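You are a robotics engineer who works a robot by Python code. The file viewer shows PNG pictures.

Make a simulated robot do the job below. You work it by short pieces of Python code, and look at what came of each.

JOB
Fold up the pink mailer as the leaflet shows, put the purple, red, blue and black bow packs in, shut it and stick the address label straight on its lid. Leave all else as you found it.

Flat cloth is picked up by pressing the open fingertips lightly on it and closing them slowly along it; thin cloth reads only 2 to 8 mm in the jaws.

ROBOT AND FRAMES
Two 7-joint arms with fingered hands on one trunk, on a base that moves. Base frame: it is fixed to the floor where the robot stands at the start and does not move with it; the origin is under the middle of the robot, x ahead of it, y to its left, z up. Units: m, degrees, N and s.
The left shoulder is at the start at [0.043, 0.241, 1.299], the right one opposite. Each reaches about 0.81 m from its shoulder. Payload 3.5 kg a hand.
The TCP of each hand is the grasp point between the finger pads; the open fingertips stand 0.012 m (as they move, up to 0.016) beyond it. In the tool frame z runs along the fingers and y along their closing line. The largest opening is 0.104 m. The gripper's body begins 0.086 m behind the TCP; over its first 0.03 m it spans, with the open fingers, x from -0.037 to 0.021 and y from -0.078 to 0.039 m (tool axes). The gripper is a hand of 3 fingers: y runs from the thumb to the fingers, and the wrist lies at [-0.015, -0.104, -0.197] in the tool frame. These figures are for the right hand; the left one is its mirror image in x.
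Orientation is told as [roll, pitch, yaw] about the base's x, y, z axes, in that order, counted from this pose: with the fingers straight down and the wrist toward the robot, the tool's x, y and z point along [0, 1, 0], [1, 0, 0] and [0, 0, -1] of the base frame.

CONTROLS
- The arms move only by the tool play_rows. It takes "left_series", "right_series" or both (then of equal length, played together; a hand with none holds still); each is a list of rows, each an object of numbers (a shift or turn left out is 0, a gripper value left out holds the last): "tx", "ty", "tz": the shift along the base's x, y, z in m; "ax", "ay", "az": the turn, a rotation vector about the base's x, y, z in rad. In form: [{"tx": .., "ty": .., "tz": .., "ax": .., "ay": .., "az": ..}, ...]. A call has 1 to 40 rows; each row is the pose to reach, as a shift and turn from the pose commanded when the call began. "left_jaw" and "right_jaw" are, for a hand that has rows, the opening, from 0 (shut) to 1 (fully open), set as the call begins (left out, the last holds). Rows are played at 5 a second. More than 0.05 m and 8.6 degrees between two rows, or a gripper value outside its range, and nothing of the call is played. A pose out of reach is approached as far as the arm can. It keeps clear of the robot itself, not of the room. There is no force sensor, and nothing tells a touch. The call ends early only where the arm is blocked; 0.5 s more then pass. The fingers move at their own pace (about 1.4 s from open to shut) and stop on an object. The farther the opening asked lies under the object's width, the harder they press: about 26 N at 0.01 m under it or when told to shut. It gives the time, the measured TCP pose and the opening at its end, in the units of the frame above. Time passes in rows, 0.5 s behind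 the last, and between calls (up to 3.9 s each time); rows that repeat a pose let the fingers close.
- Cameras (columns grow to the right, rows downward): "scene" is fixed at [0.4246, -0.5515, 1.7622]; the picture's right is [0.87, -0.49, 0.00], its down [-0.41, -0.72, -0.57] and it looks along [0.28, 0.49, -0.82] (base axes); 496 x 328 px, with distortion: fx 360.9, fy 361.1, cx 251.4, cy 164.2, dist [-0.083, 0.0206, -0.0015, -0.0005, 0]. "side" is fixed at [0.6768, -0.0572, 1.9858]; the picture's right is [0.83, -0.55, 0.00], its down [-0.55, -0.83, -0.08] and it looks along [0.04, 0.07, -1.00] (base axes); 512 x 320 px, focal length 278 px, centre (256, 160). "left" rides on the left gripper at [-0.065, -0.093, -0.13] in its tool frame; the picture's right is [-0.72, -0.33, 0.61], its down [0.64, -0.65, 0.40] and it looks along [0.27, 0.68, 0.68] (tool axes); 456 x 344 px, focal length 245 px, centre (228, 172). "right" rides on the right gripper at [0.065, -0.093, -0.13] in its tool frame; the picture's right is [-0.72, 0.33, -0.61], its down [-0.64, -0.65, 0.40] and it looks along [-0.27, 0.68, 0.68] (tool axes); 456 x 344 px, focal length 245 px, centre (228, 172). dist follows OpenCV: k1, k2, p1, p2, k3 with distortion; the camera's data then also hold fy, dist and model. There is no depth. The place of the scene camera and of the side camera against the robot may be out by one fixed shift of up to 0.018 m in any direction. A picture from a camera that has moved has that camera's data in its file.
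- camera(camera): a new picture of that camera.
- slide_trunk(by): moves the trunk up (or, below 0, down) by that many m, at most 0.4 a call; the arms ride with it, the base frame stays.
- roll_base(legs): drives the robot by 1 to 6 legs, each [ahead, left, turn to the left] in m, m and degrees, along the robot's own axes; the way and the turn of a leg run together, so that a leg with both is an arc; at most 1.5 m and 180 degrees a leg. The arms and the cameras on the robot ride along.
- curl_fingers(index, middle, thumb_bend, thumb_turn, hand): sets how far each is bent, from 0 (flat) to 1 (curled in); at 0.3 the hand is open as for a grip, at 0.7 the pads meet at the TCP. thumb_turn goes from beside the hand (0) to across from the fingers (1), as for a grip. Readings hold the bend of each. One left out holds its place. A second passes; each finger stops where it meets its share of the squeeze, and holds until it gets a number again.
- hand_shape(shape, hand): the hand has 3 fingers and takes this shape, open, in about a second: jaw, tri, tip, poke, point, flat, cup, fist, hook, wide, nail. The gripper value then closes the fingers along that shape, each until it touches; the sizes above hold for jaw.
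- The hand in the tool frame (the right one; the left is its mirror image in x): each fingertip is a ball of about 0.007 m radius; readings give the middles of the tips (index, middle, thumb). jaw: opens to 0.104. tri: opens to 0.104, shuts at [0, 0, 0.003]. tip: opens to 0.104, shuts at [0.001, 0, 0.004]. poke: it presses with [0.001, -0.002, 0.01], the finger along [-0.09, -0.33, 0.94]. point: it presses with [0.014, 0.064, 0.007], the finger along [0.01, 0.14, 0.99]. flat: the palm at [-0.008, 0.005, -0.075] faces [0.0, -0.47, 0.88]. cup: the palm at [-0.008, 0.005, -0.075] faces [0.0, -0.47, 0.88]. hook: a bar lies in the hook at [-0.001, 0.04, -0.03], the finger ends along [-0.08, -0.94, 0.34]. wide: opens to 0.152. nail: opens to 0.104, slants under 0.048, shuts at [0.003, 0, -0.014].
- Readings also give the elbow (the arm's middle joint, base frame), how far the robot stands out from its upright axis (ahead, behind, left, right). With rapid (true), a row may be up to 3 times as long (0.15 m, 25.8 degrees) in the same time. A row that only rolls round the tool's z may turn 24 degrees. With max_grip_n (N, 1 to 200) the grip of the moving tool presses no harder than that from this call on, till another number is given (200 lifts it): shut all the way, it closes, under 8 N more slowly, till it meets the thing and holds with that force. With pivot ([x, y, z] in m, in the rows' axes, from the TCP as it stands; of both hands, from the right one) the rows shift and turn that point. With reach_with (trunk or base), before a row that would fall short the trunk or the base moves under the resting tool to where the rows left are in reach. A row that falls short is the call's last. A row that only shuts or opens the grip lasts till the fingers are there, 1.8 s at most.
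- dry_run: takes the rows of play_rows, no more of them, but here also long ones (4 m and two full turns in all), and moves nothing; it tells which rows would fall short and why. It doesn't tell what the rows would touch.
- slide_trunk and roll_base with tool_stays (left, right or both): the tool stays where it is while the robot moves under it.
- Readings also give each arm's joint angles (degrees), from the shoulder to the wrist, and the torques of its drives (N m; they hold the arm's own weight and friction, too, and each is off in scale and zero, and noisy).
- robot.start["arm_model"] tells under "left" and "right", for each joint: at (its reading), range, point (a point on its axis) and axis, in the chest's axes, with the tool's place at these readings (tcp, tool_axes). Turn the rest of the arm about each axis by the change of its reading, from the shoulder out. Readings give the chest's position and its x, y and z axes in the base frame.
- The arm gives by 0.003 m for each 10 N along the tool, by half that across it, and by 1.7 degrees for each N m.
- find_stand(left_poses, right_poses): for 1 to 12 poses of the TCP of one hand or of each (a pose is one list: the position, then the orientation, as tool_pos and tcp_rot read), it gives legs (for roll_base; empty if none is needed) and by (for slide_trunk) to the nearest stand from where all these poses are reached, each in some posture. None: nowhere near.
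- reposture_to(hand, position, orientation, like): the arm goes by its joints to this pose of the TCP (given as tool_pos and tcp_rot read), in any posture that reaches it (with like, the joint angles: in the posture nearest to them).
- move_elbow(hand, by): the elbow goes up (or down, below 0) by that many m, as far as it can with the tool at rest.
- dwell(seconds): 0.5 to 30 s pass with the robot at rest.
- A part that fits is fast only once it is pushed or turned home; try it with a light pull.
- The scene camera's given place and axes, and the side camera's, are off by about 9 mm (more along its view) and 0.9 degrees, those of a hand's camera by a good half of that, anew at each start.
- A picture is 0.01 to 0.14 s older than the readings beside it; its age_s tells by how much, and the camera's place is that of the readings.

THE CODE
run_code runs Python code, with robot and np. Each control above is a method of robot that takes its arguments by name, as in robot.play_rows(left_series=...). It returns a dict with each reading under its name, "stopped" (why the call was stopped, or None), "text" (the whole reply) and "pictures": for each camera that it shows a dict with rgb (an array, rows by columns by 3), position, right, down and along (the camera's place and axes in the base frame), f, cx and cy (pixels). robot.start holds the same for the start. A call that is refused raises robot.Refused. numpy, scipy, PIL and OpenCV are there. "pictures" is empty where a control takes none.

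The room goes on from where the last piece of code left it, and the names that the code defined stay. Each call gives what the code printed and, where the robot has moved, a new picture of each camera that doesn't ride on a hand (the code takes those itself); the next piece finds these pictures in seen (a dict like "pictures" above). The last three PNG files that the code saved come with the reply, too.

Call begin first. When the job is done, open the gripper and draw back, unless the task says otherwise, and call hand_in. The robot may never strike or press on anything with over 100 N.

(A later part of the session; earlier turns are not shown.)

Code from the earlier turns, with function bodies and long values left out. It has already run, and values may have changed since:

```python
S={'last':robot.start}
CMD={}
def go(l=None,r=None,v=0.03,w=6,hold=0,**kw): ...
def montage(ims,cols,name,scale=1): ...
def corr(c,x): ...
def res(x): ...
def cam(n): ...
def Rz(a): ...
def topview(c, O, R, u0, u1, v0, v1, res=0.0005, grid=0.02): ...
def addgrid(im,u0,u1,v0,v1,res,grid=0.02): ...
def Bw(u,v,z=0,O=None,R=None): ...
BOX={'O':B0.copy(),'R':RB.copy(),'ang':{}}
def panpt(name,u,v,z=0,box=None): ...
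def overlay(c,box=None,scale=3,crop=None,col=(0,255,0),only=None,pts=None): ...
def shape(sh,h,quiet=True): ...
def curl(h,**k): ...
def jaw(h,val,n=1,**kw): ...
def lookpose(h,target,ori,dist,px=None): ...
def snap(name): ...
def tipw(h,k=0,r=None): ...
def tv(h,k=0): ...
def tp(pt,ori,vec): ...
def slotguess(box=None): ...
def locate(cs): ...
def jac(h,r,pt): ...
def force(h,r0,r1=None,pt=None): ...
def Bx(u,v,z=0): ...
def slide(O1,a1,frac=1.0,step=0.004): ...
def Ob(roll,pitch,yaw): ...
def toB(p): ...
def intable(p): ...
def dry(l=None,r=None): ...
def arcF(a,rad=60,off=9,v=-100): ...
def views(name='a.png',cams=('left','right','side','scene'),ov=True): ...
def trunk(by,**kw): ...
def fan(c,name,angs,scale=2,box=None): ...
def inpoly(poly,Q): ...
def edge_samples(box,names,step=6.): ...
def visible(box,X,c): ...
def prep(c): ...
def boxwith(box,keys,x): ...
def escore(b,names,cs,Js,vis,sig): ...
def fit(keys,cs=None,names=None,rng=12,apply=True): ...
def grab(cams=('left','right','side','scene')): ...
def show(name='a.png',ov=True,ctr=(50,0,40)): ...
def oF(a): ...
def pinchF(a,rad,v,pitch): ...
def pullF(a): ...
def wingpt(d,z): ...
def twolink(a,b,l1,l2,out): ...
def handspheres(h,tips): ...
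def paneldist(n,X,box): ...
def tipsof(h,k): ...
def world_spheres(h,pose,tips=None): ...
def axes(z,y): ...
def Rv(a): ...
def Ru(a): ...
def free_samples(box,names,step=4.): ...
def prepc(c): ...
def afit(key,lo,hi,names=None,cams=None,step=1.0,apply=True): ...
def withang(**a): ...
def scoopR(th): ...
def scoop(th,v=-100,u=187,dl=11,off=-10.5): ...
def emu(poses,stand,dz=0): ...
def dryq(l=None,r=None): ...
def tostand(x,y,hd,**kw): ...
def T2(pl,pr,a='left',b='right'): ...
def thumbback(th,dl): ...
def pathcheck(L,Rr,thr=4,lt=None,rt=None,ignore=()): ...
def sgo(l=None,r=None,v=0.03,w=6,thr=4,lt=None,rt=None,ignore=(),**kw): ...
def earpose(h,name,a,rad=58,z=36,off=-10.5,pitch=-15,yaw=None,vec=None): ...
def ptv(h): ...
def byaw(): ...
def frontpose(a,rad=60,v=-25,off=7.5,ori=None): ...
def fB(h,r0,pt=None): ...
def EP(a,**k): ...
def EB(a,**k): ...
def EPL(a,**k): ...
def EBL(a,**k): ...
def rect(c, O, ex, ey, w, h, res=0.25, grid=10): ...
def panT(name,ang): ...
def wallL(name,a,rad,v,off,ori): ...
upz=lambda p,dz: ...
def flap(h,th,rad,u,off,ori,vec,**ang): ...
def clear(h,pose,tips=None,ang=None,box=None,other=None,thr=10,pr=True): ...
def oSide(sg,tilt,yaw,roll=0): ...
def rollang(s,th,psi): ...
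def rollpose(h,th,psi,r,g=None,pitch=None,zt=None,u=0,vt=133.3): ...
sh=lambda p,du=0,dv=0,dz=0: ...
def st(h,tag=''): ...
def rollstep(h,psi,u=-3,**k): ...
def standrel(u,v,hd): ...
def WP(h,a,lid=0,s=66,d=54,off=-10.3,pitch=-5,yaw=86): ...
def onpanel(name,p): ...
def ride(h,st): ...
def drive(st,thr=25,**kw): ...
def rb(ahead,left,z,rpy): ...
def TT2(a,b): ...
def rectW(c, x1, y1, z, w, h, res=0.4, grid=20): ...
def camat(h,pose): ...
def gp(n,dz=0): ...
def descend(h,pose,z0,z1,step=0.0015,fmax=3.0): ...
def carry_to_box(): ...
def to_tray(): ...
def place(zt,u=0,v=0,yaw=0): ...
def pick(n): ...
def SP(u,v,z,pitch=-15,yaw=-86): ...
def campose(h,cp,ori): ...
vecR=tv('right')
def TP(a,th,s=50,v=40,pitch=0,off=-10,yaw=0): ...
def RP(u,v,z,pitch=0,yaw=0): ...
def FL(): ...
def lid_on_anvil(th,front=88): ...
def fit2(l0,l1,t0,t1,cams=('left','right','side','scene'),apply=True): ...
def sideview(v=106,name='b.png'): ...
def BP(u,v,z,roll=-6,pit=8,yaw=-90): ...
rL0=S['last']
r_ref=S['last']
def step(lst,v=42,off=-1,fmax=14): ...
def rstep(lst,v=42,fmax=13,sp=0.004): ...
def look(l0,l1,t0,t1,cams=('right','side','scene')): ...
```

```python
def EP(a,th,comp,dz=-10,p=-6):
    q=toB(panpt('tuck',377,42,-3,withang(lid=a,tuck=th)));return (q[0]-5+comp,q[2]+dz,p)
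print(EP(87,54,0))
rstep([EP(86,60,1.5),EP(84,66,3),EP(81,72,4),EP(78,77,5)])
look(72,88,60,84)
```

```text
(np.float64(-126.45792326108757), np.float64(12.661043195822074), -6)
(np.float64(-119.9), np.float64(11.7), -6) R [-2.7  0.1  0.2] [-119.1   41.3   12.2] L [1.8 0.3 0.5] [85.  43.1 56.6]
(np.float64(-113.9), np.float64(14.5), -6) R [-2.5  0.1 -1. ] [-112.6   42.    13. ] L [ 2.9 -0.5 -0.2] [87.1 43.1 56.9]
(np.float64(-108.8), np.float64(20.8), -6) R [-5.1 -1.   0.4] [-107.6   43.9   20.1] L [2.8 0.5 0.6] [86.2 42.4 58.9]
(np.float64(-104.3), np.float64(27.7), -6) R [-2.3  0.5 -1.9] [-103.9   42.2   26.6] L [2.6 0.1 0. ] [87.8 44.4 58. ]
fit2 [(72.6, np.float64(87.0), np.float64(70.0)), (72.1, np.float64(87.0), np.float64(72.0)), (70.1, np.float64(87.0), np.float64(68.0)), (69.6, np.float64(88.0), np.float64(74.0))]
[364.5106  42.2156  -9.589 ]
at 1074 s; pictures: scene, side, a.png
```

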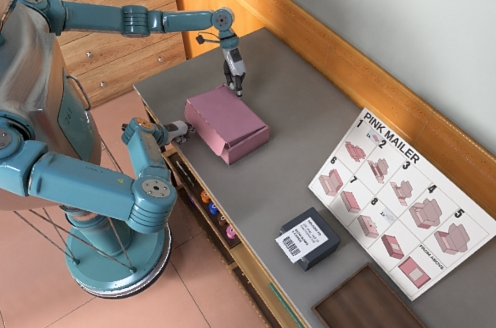

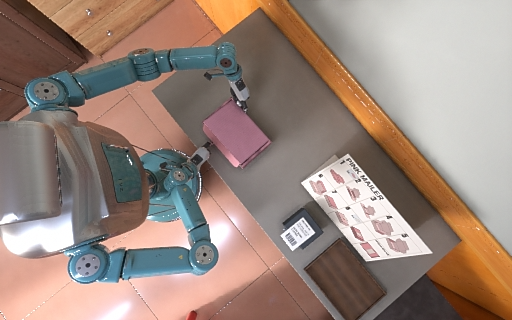

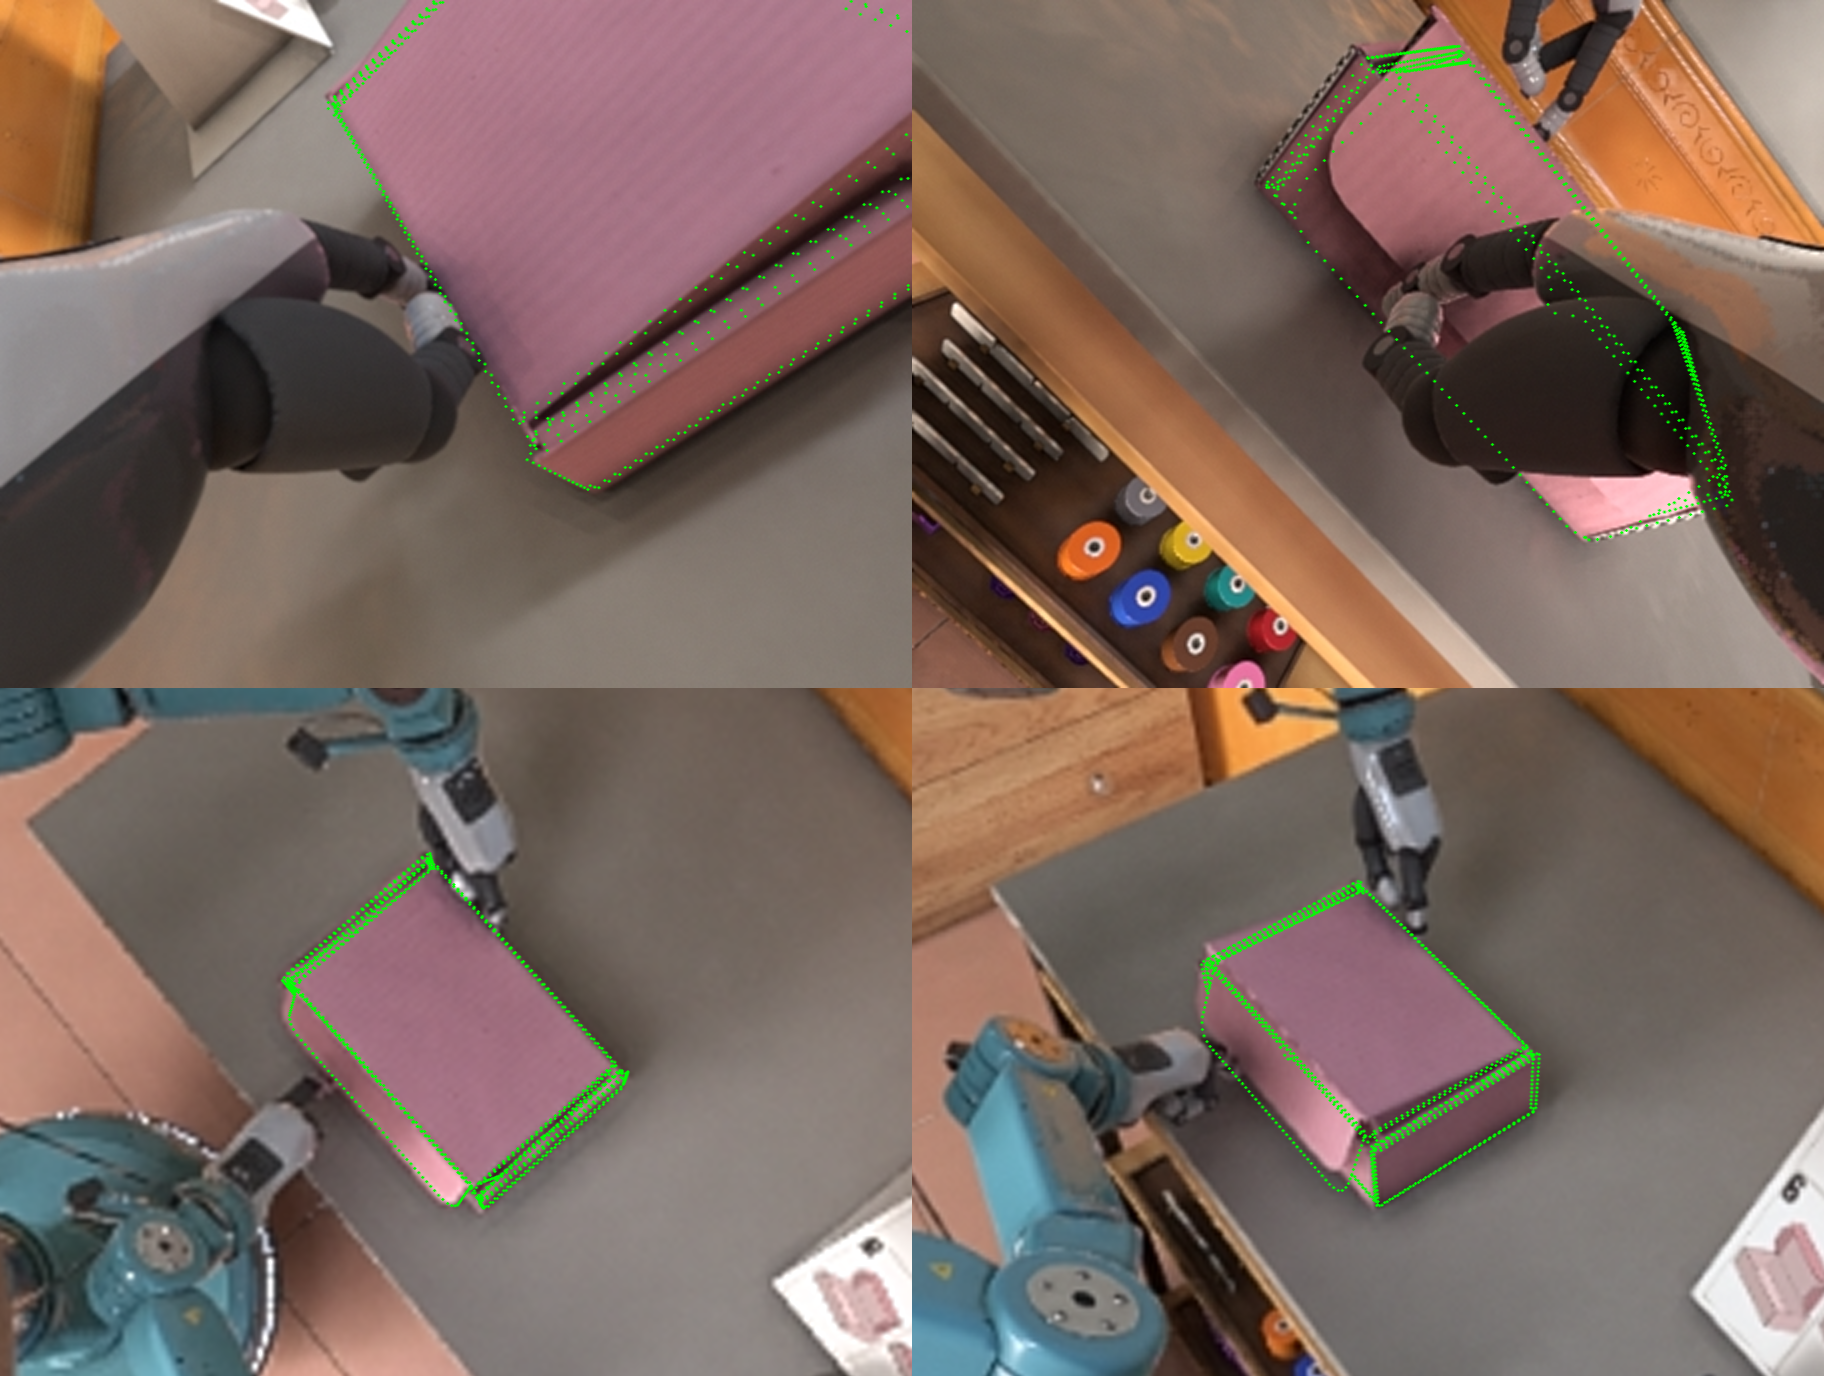

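```python
def look(a,th,cams=('left','right','side','scene'),g=True):
    if g: grab()
    O=BOX['O'].copy();BOX['O']=Bx(toB(tipw('left'))[0]-85.5,0,0);BOX['ang'].update(lid=a,tuck=th)
    cs=[S['c'][n] for n in cams];names=['lid','tuck','wingL','wingR'];Js=[prep(c) for c in cs];res=[]
    X,T,N=edge_samples(BOX,names);vis=[visible(BOX,X,c)&((X-c['position'])@c['along']>0.04) for c in cs]
    for da in np.arange(-6,6.1,1):
        for dt in np.arange(-10,10.1,2): res.append((round(float(escore(boxwith(BOX,['lid','tuck'],[da,dt]),names,cs,Js,vis,2)),1),a+da,th+dt))
    res.sort(reverse=True);print([(r[0],float(r[1]),float(r[2])) for r in res[:4]]);BOX['ang'].update(lid=res[0][1],tuck=res[0][2])
    show(ctr=(0,0,40));print(onpanel('tuck',tipw('right')),'tuck tip',toB(panpt('tuck',377,0,-1.5)));BOX['O']=O
look(76,77,g=False)
rstep([EP(74,82,4),EP(70,86,4),EP(66,89,4),EP(62,92,4)])
look(61,92)
```

```text
Traceback (most recent call last):
  File "code199", line 10, in <module>
    look(76,77,g=False)
    ~~~~^^^^^^^^^^^^^^^
  File "code199", line 7, in look
    for dt in np.arange(-10,10.1,2): res.append((round(float(escore(boxwith(BOX,['lid','tuck'],[da,dt]),names,cs,Js,vis,2)),1),a+da,th+dt))
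                                                             ~~~~~~^^^^^^^^^^^^^^^^^^^^^^^^^^^^^^^^^^^^^^^^^^^^^^^^^^^^^^^
  File "code34", line 49, in escore
    val=[ndi.map_coordinates(J[sig][...,k],[uv[:,1]-0.5,uv[:,0]-0.5],order=1,cval=0) for k in range(3)]
                             ~^^^^^
KeyError: 2
at 1074 s; pictures: none, as the robot has not moved
```

```python
O_UN=np.array([0.7334,0.1684,0.8042]);BOX['O']=O_UN.copy()
def look(a,th,cams=('left','right','side','scene'),g=True):
    if g: grab()
    BOX['O']=O_UN.copy();BOX['O']=Bx(toB(tipw('left'))[0]-85.5,0,0);BOX['ang'].update(lid=a,tuck=th)
    cs=[S['c'][n] for n in cams];names=['lid','tuck','wingL','wingR'];Js=[prep(c) for c in cs];res=[]
    X,T,N=edge_samples(BOX,names);vis=[visible(BOX,X,c)&((X-c['position'])@c['along']>0.04) for c in cs]
    for da in np.arange(-6,6.1,1):
        for dt in np.arange(-10,10.1,2): res.append((round(float(escore(boxwith(BOX,['lid','tuck'],[da,dt]),names,cs,Js,vis,1.2)),1),a+da,th+dt))
    res.sort(reverse=True);print([(r[0],float(r[1]),float(r[2])) for r in res[:4]]);BOX['ang'].update(lid=res[0][1],tuck=res[0][2])
    show(ctr=(0,0,40));print(onpanel('tuck',tipw('right')),'tuck tip',toB(panpt('tuck',377,0,-1.5)));BOX['O']=O_UN.copy()
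look(76,77,g=False)
rstep([EP(74,82,4),EP(70,86,4),EP(66,89,4),EP(62,92,4)])
look(61,92)
```

```text
[(347.0, 78.0, 75.0), (346.4, 78.0, 73.0), (344.5, 78.0, 77.0), (344.1, 78.0, 71.0)]
[387.862   42.2156   2.5614] tuck tip [-105.1122    0.       38.1487]
(np.float64(-101.7), np.float64(37.8), -6) R [-3.5  0.  -0.7] [-99.2  42.7  36.7] L [2.7 0.3 0.2] [85.9 41.7 56.4]
(np.float64(-98.6), np.float64(48.1), -6) R [-3.9 -0.4 -0.3] [-97.2  42.3  45.6] L [2.3 0.2 0.2] [86.1 43.4 58.5]
(np.float64(-95.8), np.float64(58.7), -6) R [-4.2 -0.5  0.4] [-94.3  42.4  58.2] L [2.2 0.5 0.2] [86.1 43.1 58.2]
(np.float64(-92.3), np.float64(69.0), -6) R [-4.3 -0.2  0.3] [-91.7  42.8  68.5] L [2.3 0.4 0.3] [86.1 42.5 57.7]
[(363.1, 62.0, 86.0), (362.6, 62.0, 84.0), (362.0, 62.0, 88.0), (361.2, 62.0, 90.0)]
[386.3661  42.7622   8.9122] tuck tip [-96.4327  -0.      81.8557]
at 1078 s; pictures: scene, side, a.png
```

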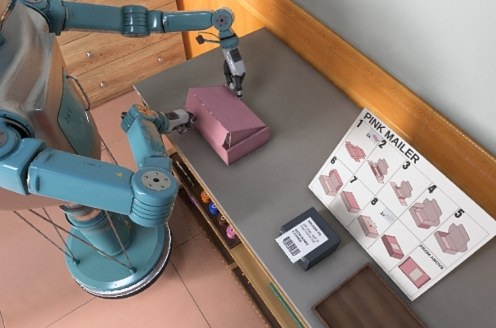

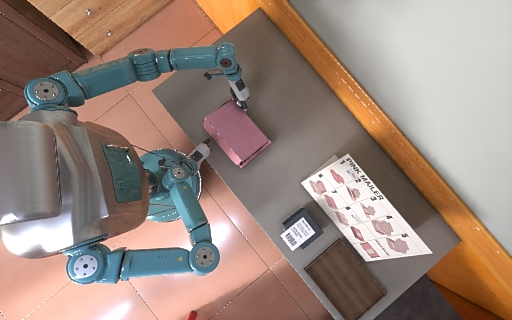

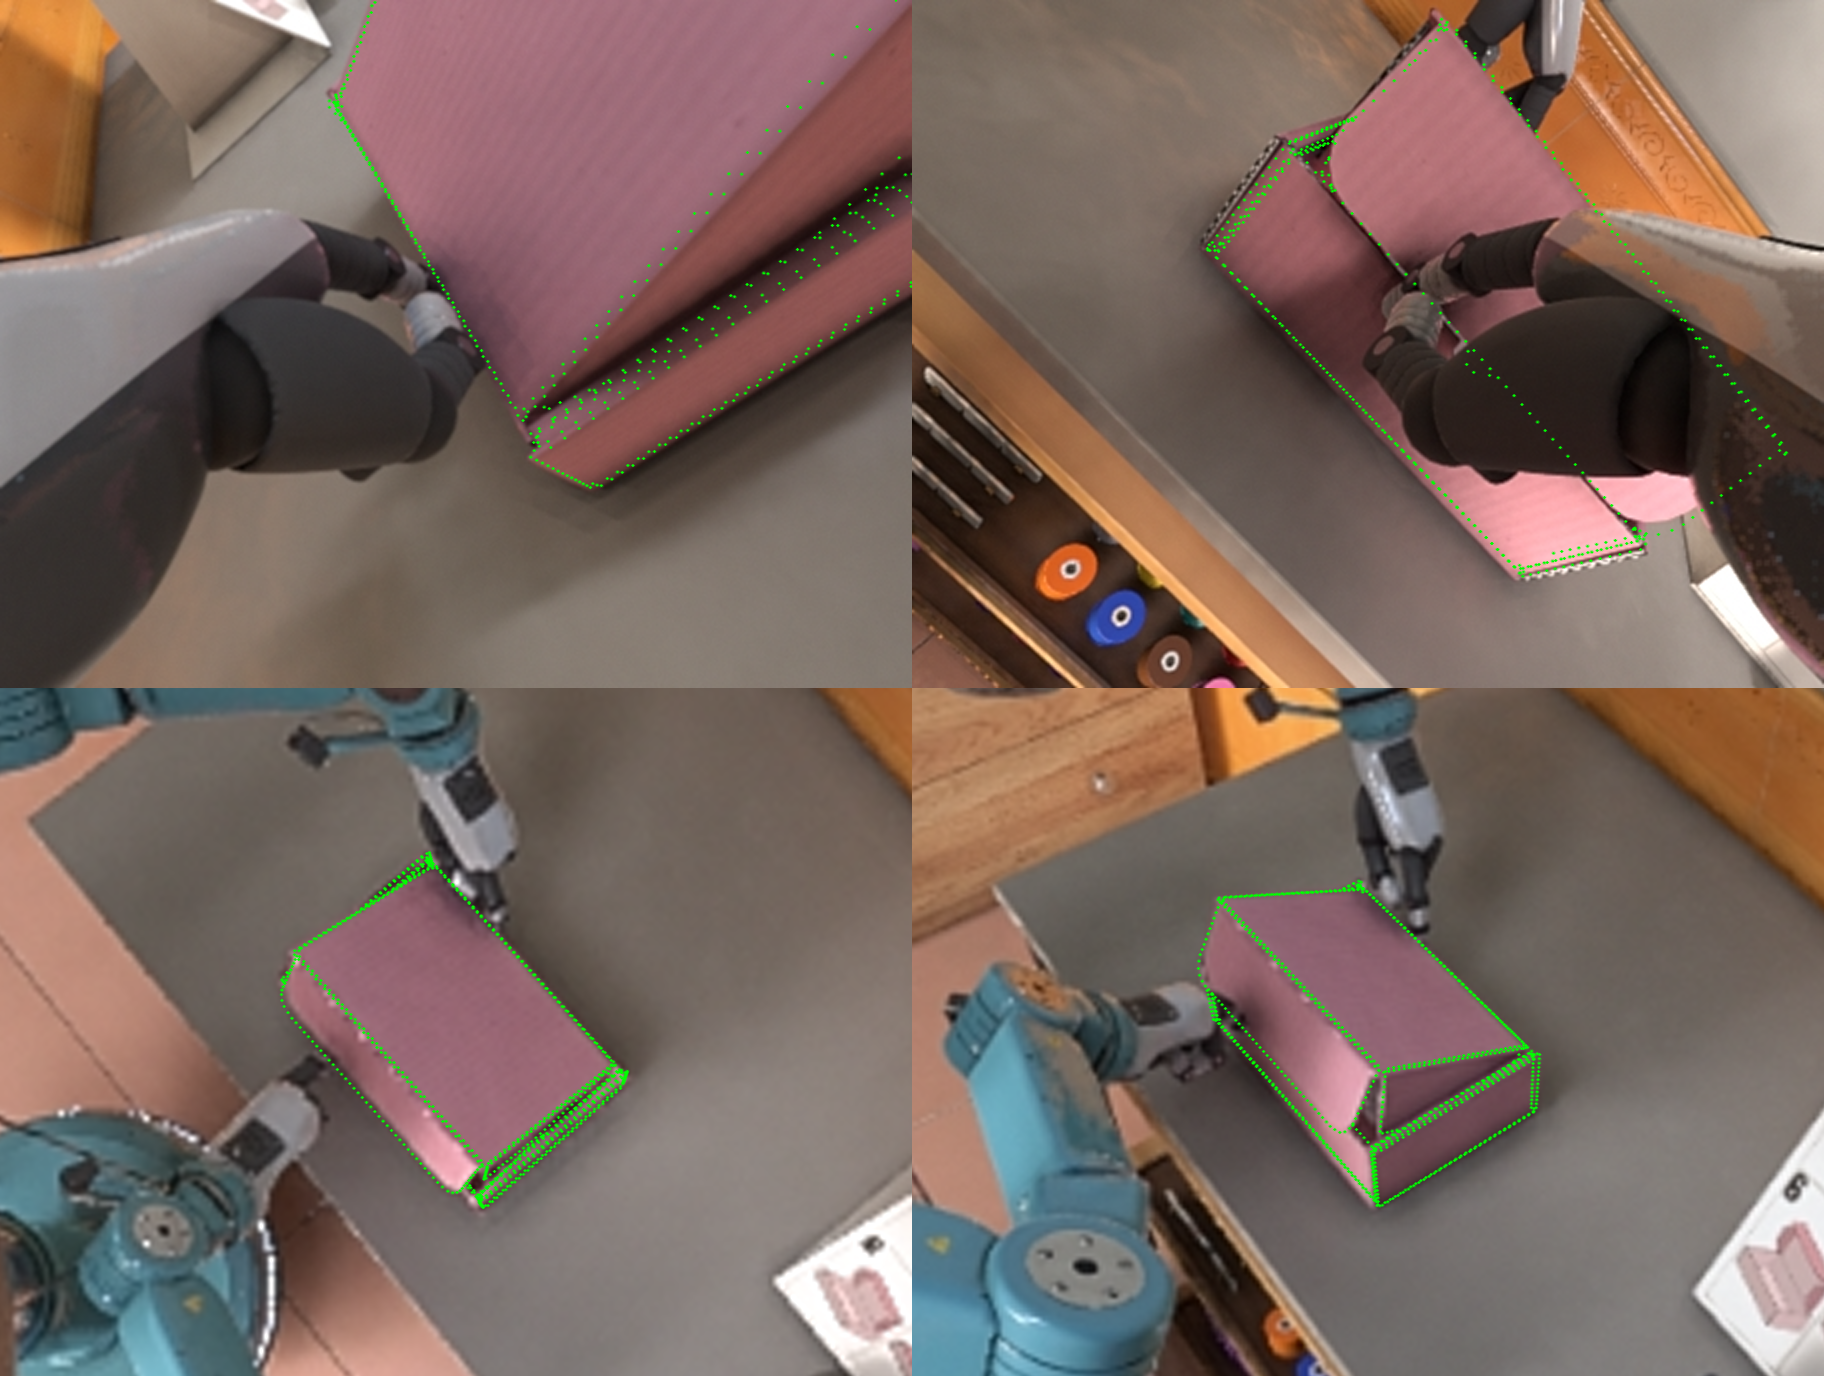

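```python
rstep([(-100,72,-6),(-110,78,-6),(-120,85,-6),(-135,92,-6),(-150,98,-6)],sp=0.005)
look(54,66)
```

```text
(-100, 72, -6) R [-4.  -0.8  1.7] [-96.2  42.6  71.3] L [1.7 0.6 0.8] [85.6 42.7 57.3]
(-110, 78, -6) R [-2.8 -0.7  1.1] [-111.3   41.7   78.6] L [0.7 0.2 0.5] [83.8 43.9 59.2]
(-120, 85, -6) R [-1.3 -0.1  0.3] [-116.4   42.7   86.7] L [0.4 0.5 0.5] [83.9 42.8 58.3]
(-135, 92, -6) R [-0.9 -0.5  0.5] [-133.9   42.1   92.7] L [-0.1  0.2  0.4] [84.7 43.3 57.7]
(-150, 98, -6) R [-0.1 -0.1  0. ] [-149.9   43.4   98.5] L [-0.4 -0.1  0.1] [84.7 43.4 57.6]
[(290.7, 60.0, 58.0), (290.4, 60.0, 60.0), (289.4, 60.0, 56.0), (289.1, 60.0, 62.0)]
[410.1157  43.383   -3.6286] tuck tip [-119.0635   -0.      112.6977]
at 1084 s; pictures: scene, side, a.png
```

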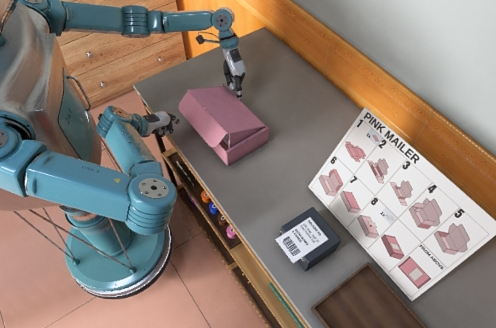

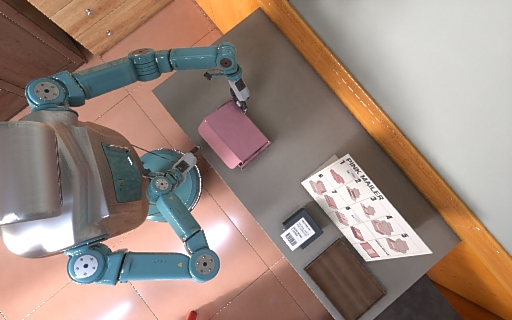

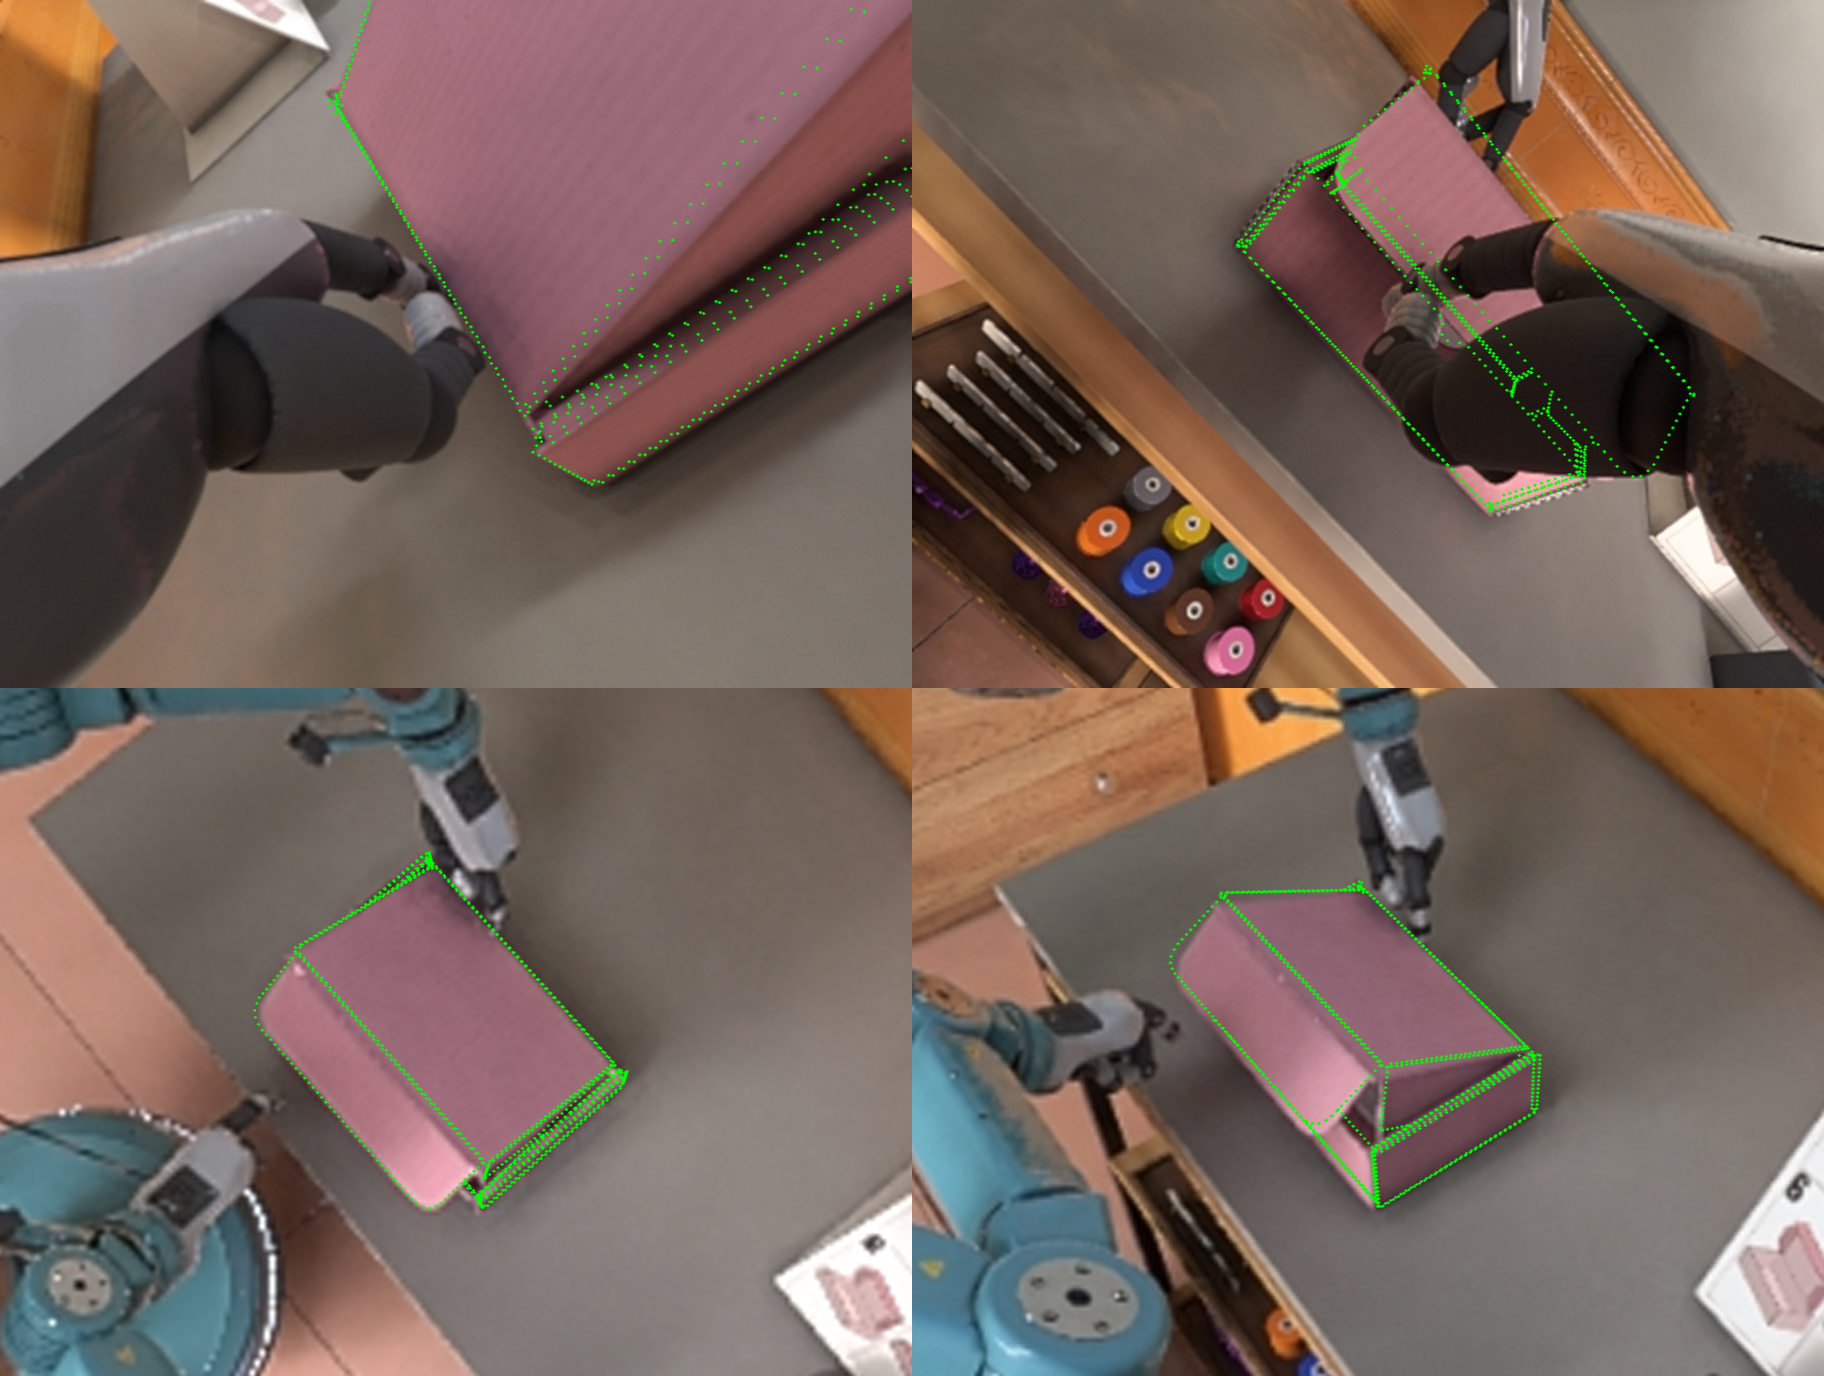

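```python
look(63,58,g=False)
r_ref=S['last']
a0,t0=62.5,58
go(r=[TP(a0,t0,s=56,v=42,pitch=-14,yaw=8,off=-25),TP(a0,t0,s=56,v=42,pitch=-16,yaw=8,off=-8)],v=0.008,quiet=True)
step([(61,66,56,-17),(60,74,55,-18),(59,82,54,-19),(59,90,53,-20)],off=-5)
look(61,88)
```

```text
[(372.3, 64.0, 60.0), (370.7, 64.0, 62.0), (369.7, 64.0, 58.0), (367.2, 64.0, 64.0)]
[399.7758  43.383  -19.4746] tuck tip [-120.0924   -0.       96.8444]
(61, 66, 56) R [-1.5 -0.9  0.5] [-104.3   42.7  112.2] cmd [-105.4   42.   112.5] L [-0.3  0.   0.3] [84.8 43.4 57.6]
(60, 74, 55) R [-1.6 -0.5  0.2] [-98.5  43.1 110.5] cmd [-99.2  42.  110.2] L [-0.3 -0.1  0.1] [84.7 43.4 57.6]
(59, 82, 54) R [-2.5 -1.   0.8] [-92.3  43.5 109.2] cmd [-92.5  42.  108.6] L [-0.1  0.   0.2] [84.7 43.4 57.7]
(59, 90, 53) R [-3.8 -0.1  0.9] [-85.5  42.6 104.3] cmd [-86.   42.  104.8] L [1.2 0.  0.4] [85.2 43.3 57.6]
[(223.4, 67.0, 78.0), (220.3, 67.0, 80.0), (219.0, 66.0, 78.0), (217.7, 66.0, 80.0)]
[338.6915  42.6346  -3.3381] tuck tip [-105.131    -0.       71.5203]
at 1090 s; pictures: scene, side, a.png
```

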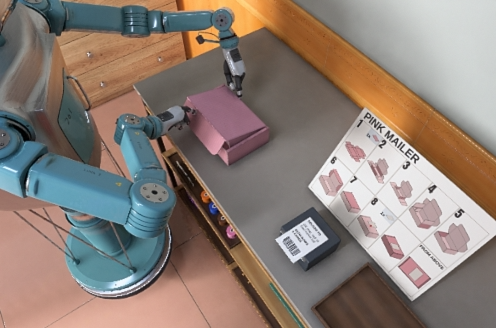

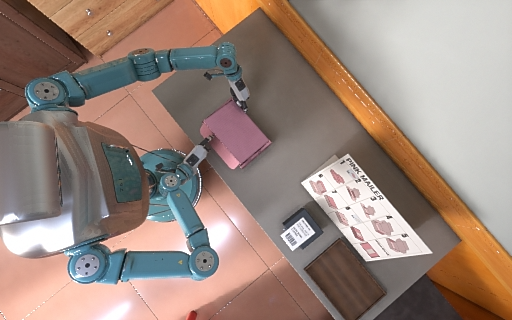

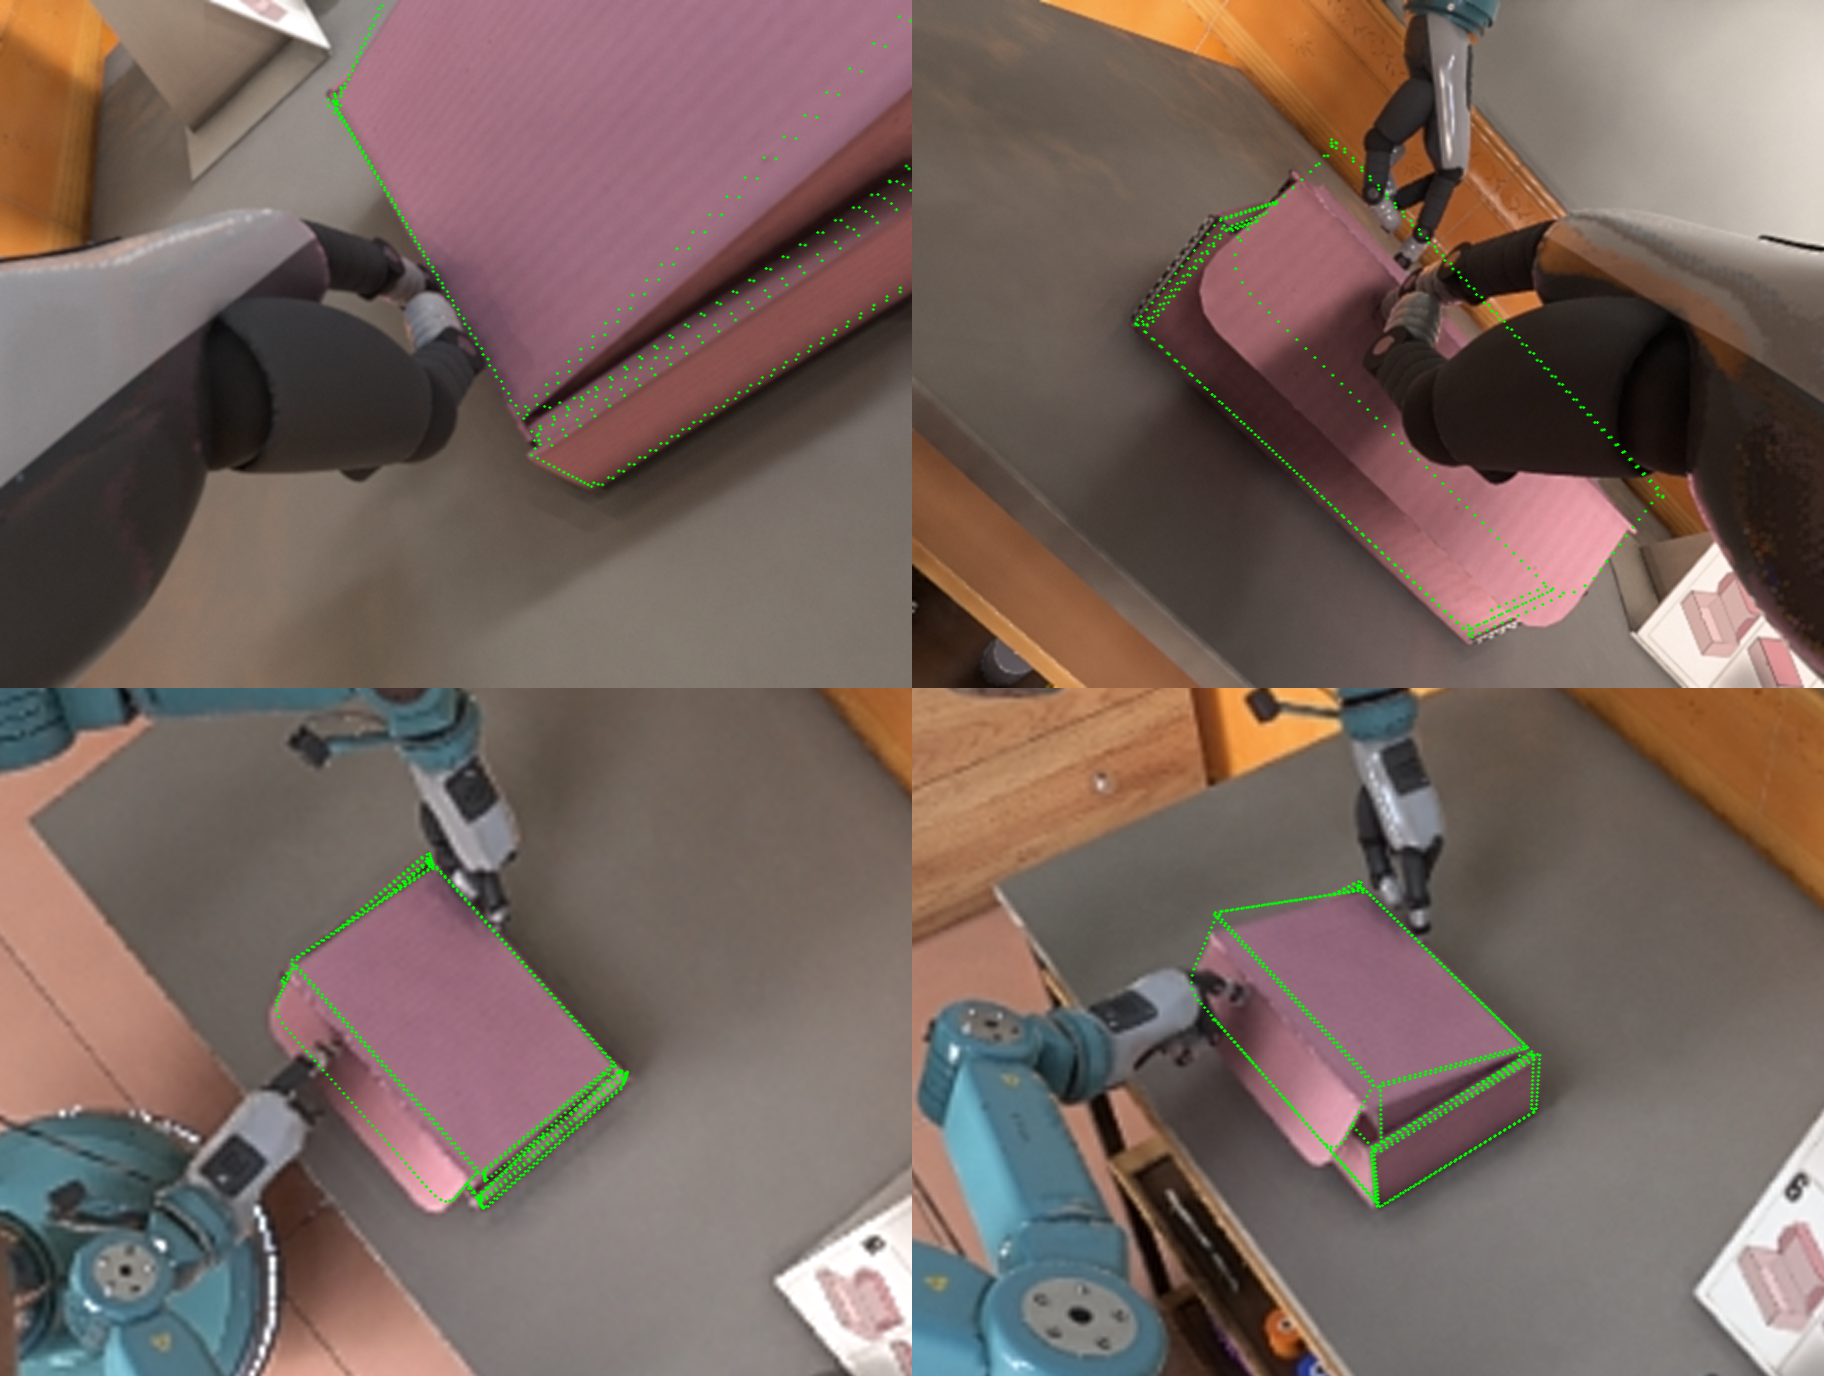

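```python
rstep([(-95,116,-18),(-110,128,-15),(-145,128,-10),(-150,100,-8)],sp=0.007)
look(65,58)
```

```text
(-95, 116, -18) R [-0.1  0.2 -0.9] [-93.9  42.7 116.1] L [-0.1  0.1  0. ] [83.9 43.  57.5]
(-110, 128, -15) R [-0.4 -0.  -0.5] [-108.9   41.5  129.2] L [-0.4 -0.   0.1] [84.1 42.3 57.8]
(-145, 128, -10) R [-3.  -1.5  2.2] [-144.5   41.1  128. ] L [-0.3  0.   0.3] [84.1 42.4 57.8]
(-150, 100, -8) R [ 0.3  0.4 -0.4] [-149.4   42.2  100.5] L [-0.5 -0.4 -0.2] [84.1 42.3 57.9]
[(346.3, 71.0, 64.0), (346.1, 71.0, 62.0), (343.6, 71.0, 66.0), (343.6, 71.0, 60.0)]
[374.9499  42.2118 -44.7166] tuck tip [-118.3139    0.       69.0327]
at 1095 s; pictures: scene, side, a.png
```

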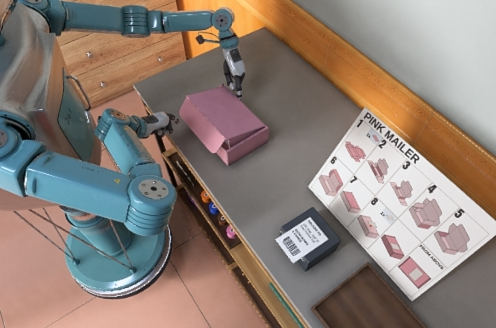

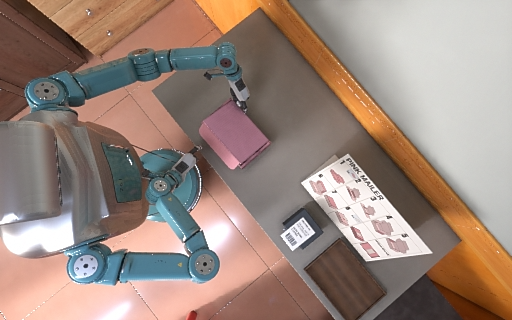

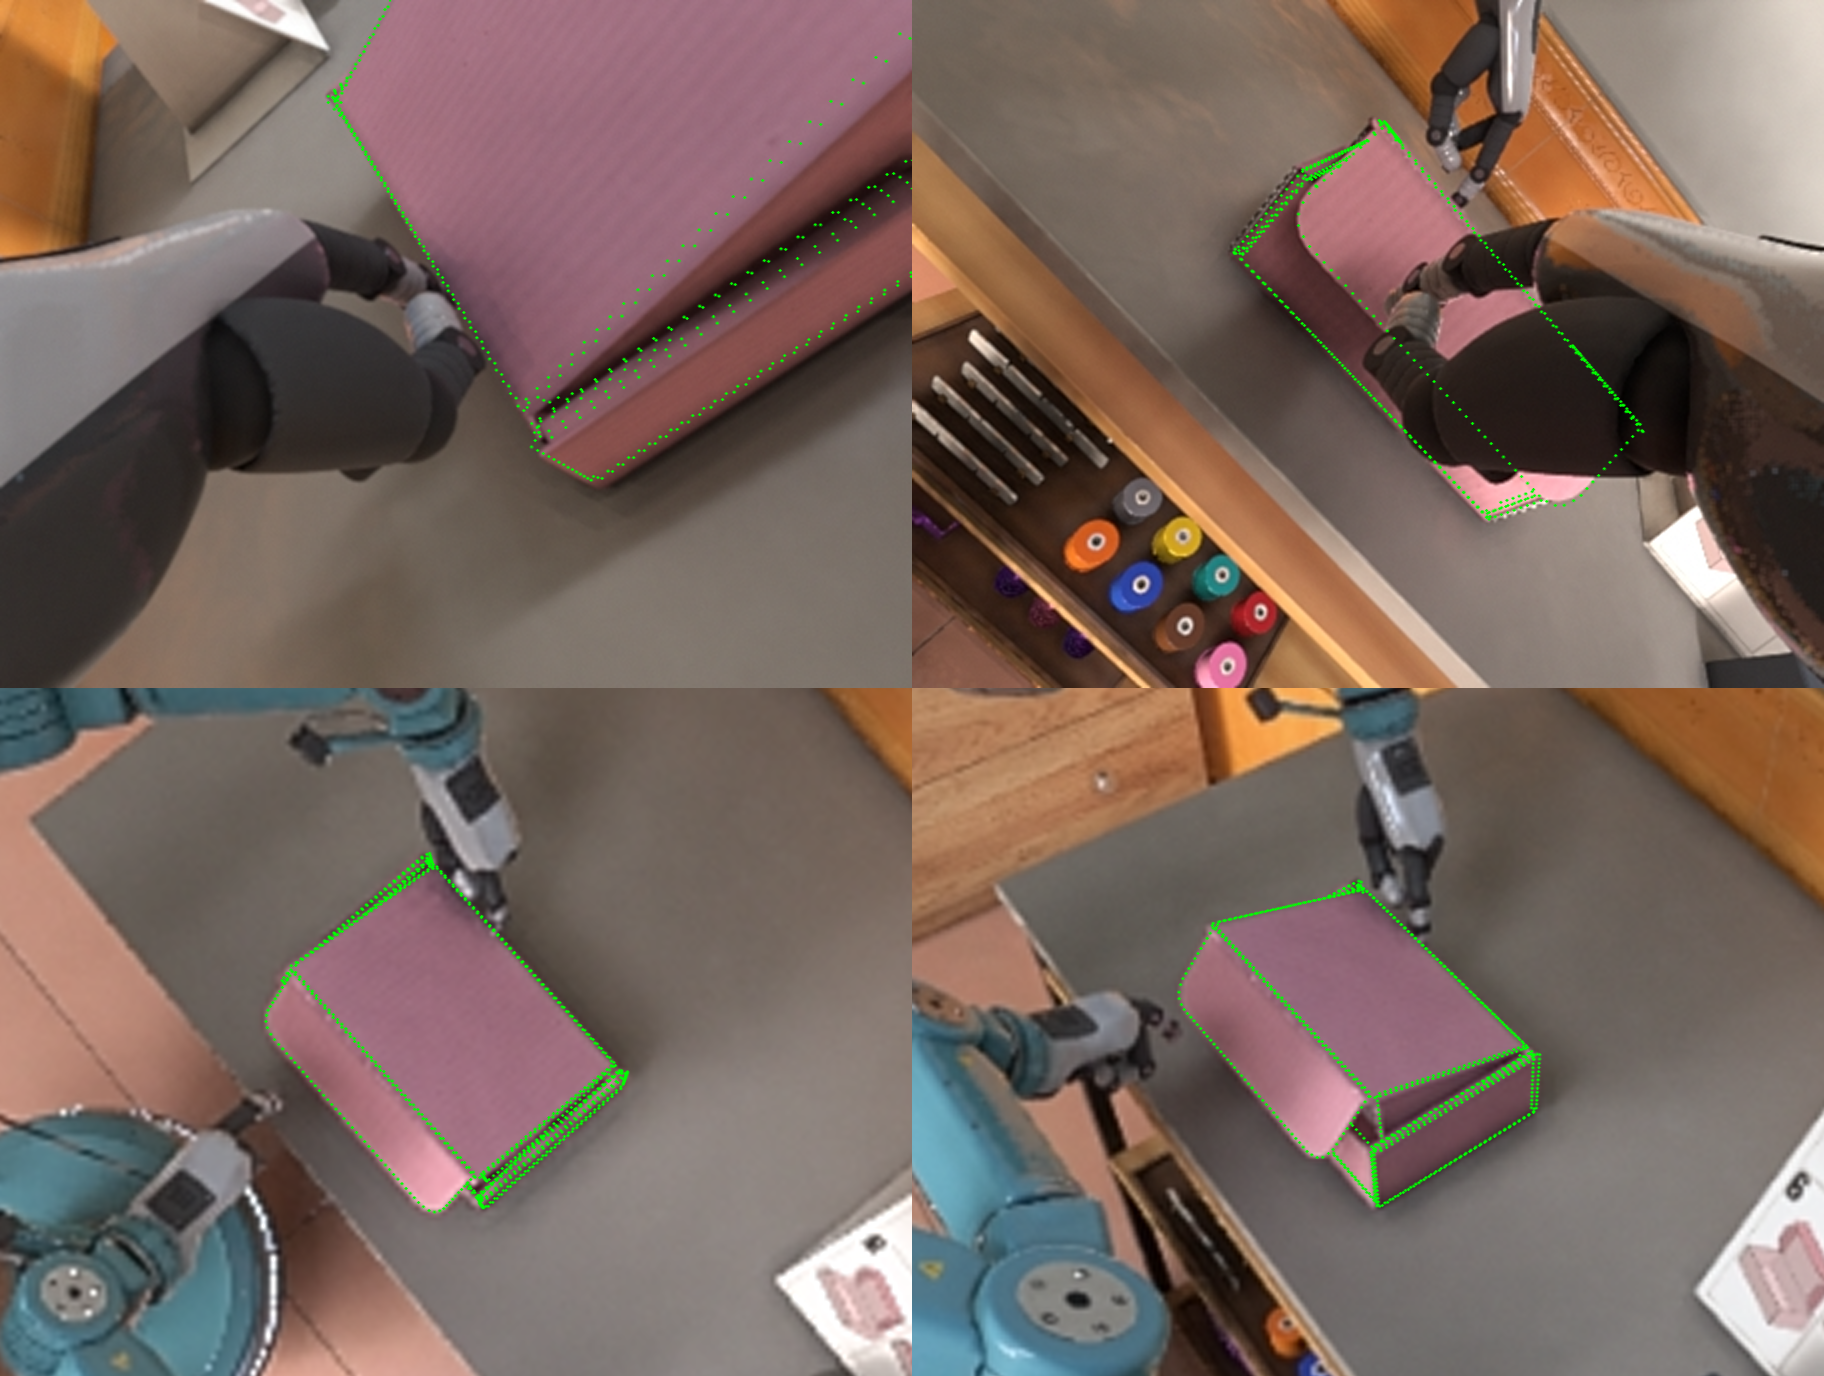

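```python
look(73,63,g=False)
a0,t0=BOX['ang']['lid'],BOX['ang']['tuck']
e=EP(a0,t0,0,dz=-4,p=-10);print(e)
rstep([(-140,e[1],-10),(e[0]-3,e[1],-10)],sp=0.008)
rstep([EP(70,70,1,-4,-10),EP(67,78,2,-4,-10),EP(64,86,2,-4,-10),EP(61,92,2,-4,-10),EP(58,97,2,-4,-10),EP(57,102,2,-4,-10)])
look(57,101)
```

```text
[(360.4, 72.0, 61.0), (359.7, 72.0, 63.0), (359.3, 72.0, 59.0), (355.8, 72.0, 65.0)]
[374.0393  42.2118 -43.6096] tuck tip [-120.855     0.       68.1804]
(np.float64(-126.89703642358627), np.float64(65.25941974681893), -10)
(-140, np.float64(65.3), -10) R [-0.1 -0.4  0. ] [-140.1   43.3   64.9] L [-0.3 -0.1  0.2] [84.1 42.4 57.8]
(np.float64(-129.9), np.float64(65.3), -10) R [-0.2 -0.4 -0.2] [-128.5   42.1   65.6] L [-0.3  0.3  0.5] [84.1 42.4 57.7]
(np.float64(-118.0), np.float64(64.5), -10) R [-1.8 -0.5 -0.1] [-119.5   43.1   64.2] L [ 0.5 -0.1  0. ] [84.6 42.3 57.8]
(np.float64(-109.4), np.float64(68.4), -10) R [-1.3  0.6 -1.1] [-109.5   42.9   69.2] L [ 1.3 -0.1  0.2] [84.6 44.1 57.4]
(np.float64(-101.0), np.float64(72.5), -10) R [-2.6 -0.  -0.7] [-100.7   43.2   72.9] L [1.6 0.5 0.3] [85.5 45.  57.3]
(np.float64(-94.2), np.float64(78.0), -10) R [-4.4 -0.7  1. ] [-95.4  41.8  79.1] L [2.1 0.9 0.6] [84.4 43.5 56.9]
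(np.float64(-88.0), np.float64(84.0), -10) R [-5.6 -1.5  1.4] [-87.5  42.9  85.4] L [2.1 0.9 0.8] [84.4 43.3 57. ]
(np.float64(-82.1), np.float64(84.4), -10) R [-5.1 -1.1  0.8] [-84.3  41.8  85.4] L [2.  0.5 0.4] [84.2 43.2 57.1]
[(395.6, 58.0, 101.0), (393.8, 58.0, 99.0), (393.6, 58.0, 103.0), (390.3, 58.0, 97.0)]
[378.4742  41.8049  -5.1854] tuck tip [-79.0764   0.      85.5413]
at 1103 s; pictures: scene, side, a.png
```

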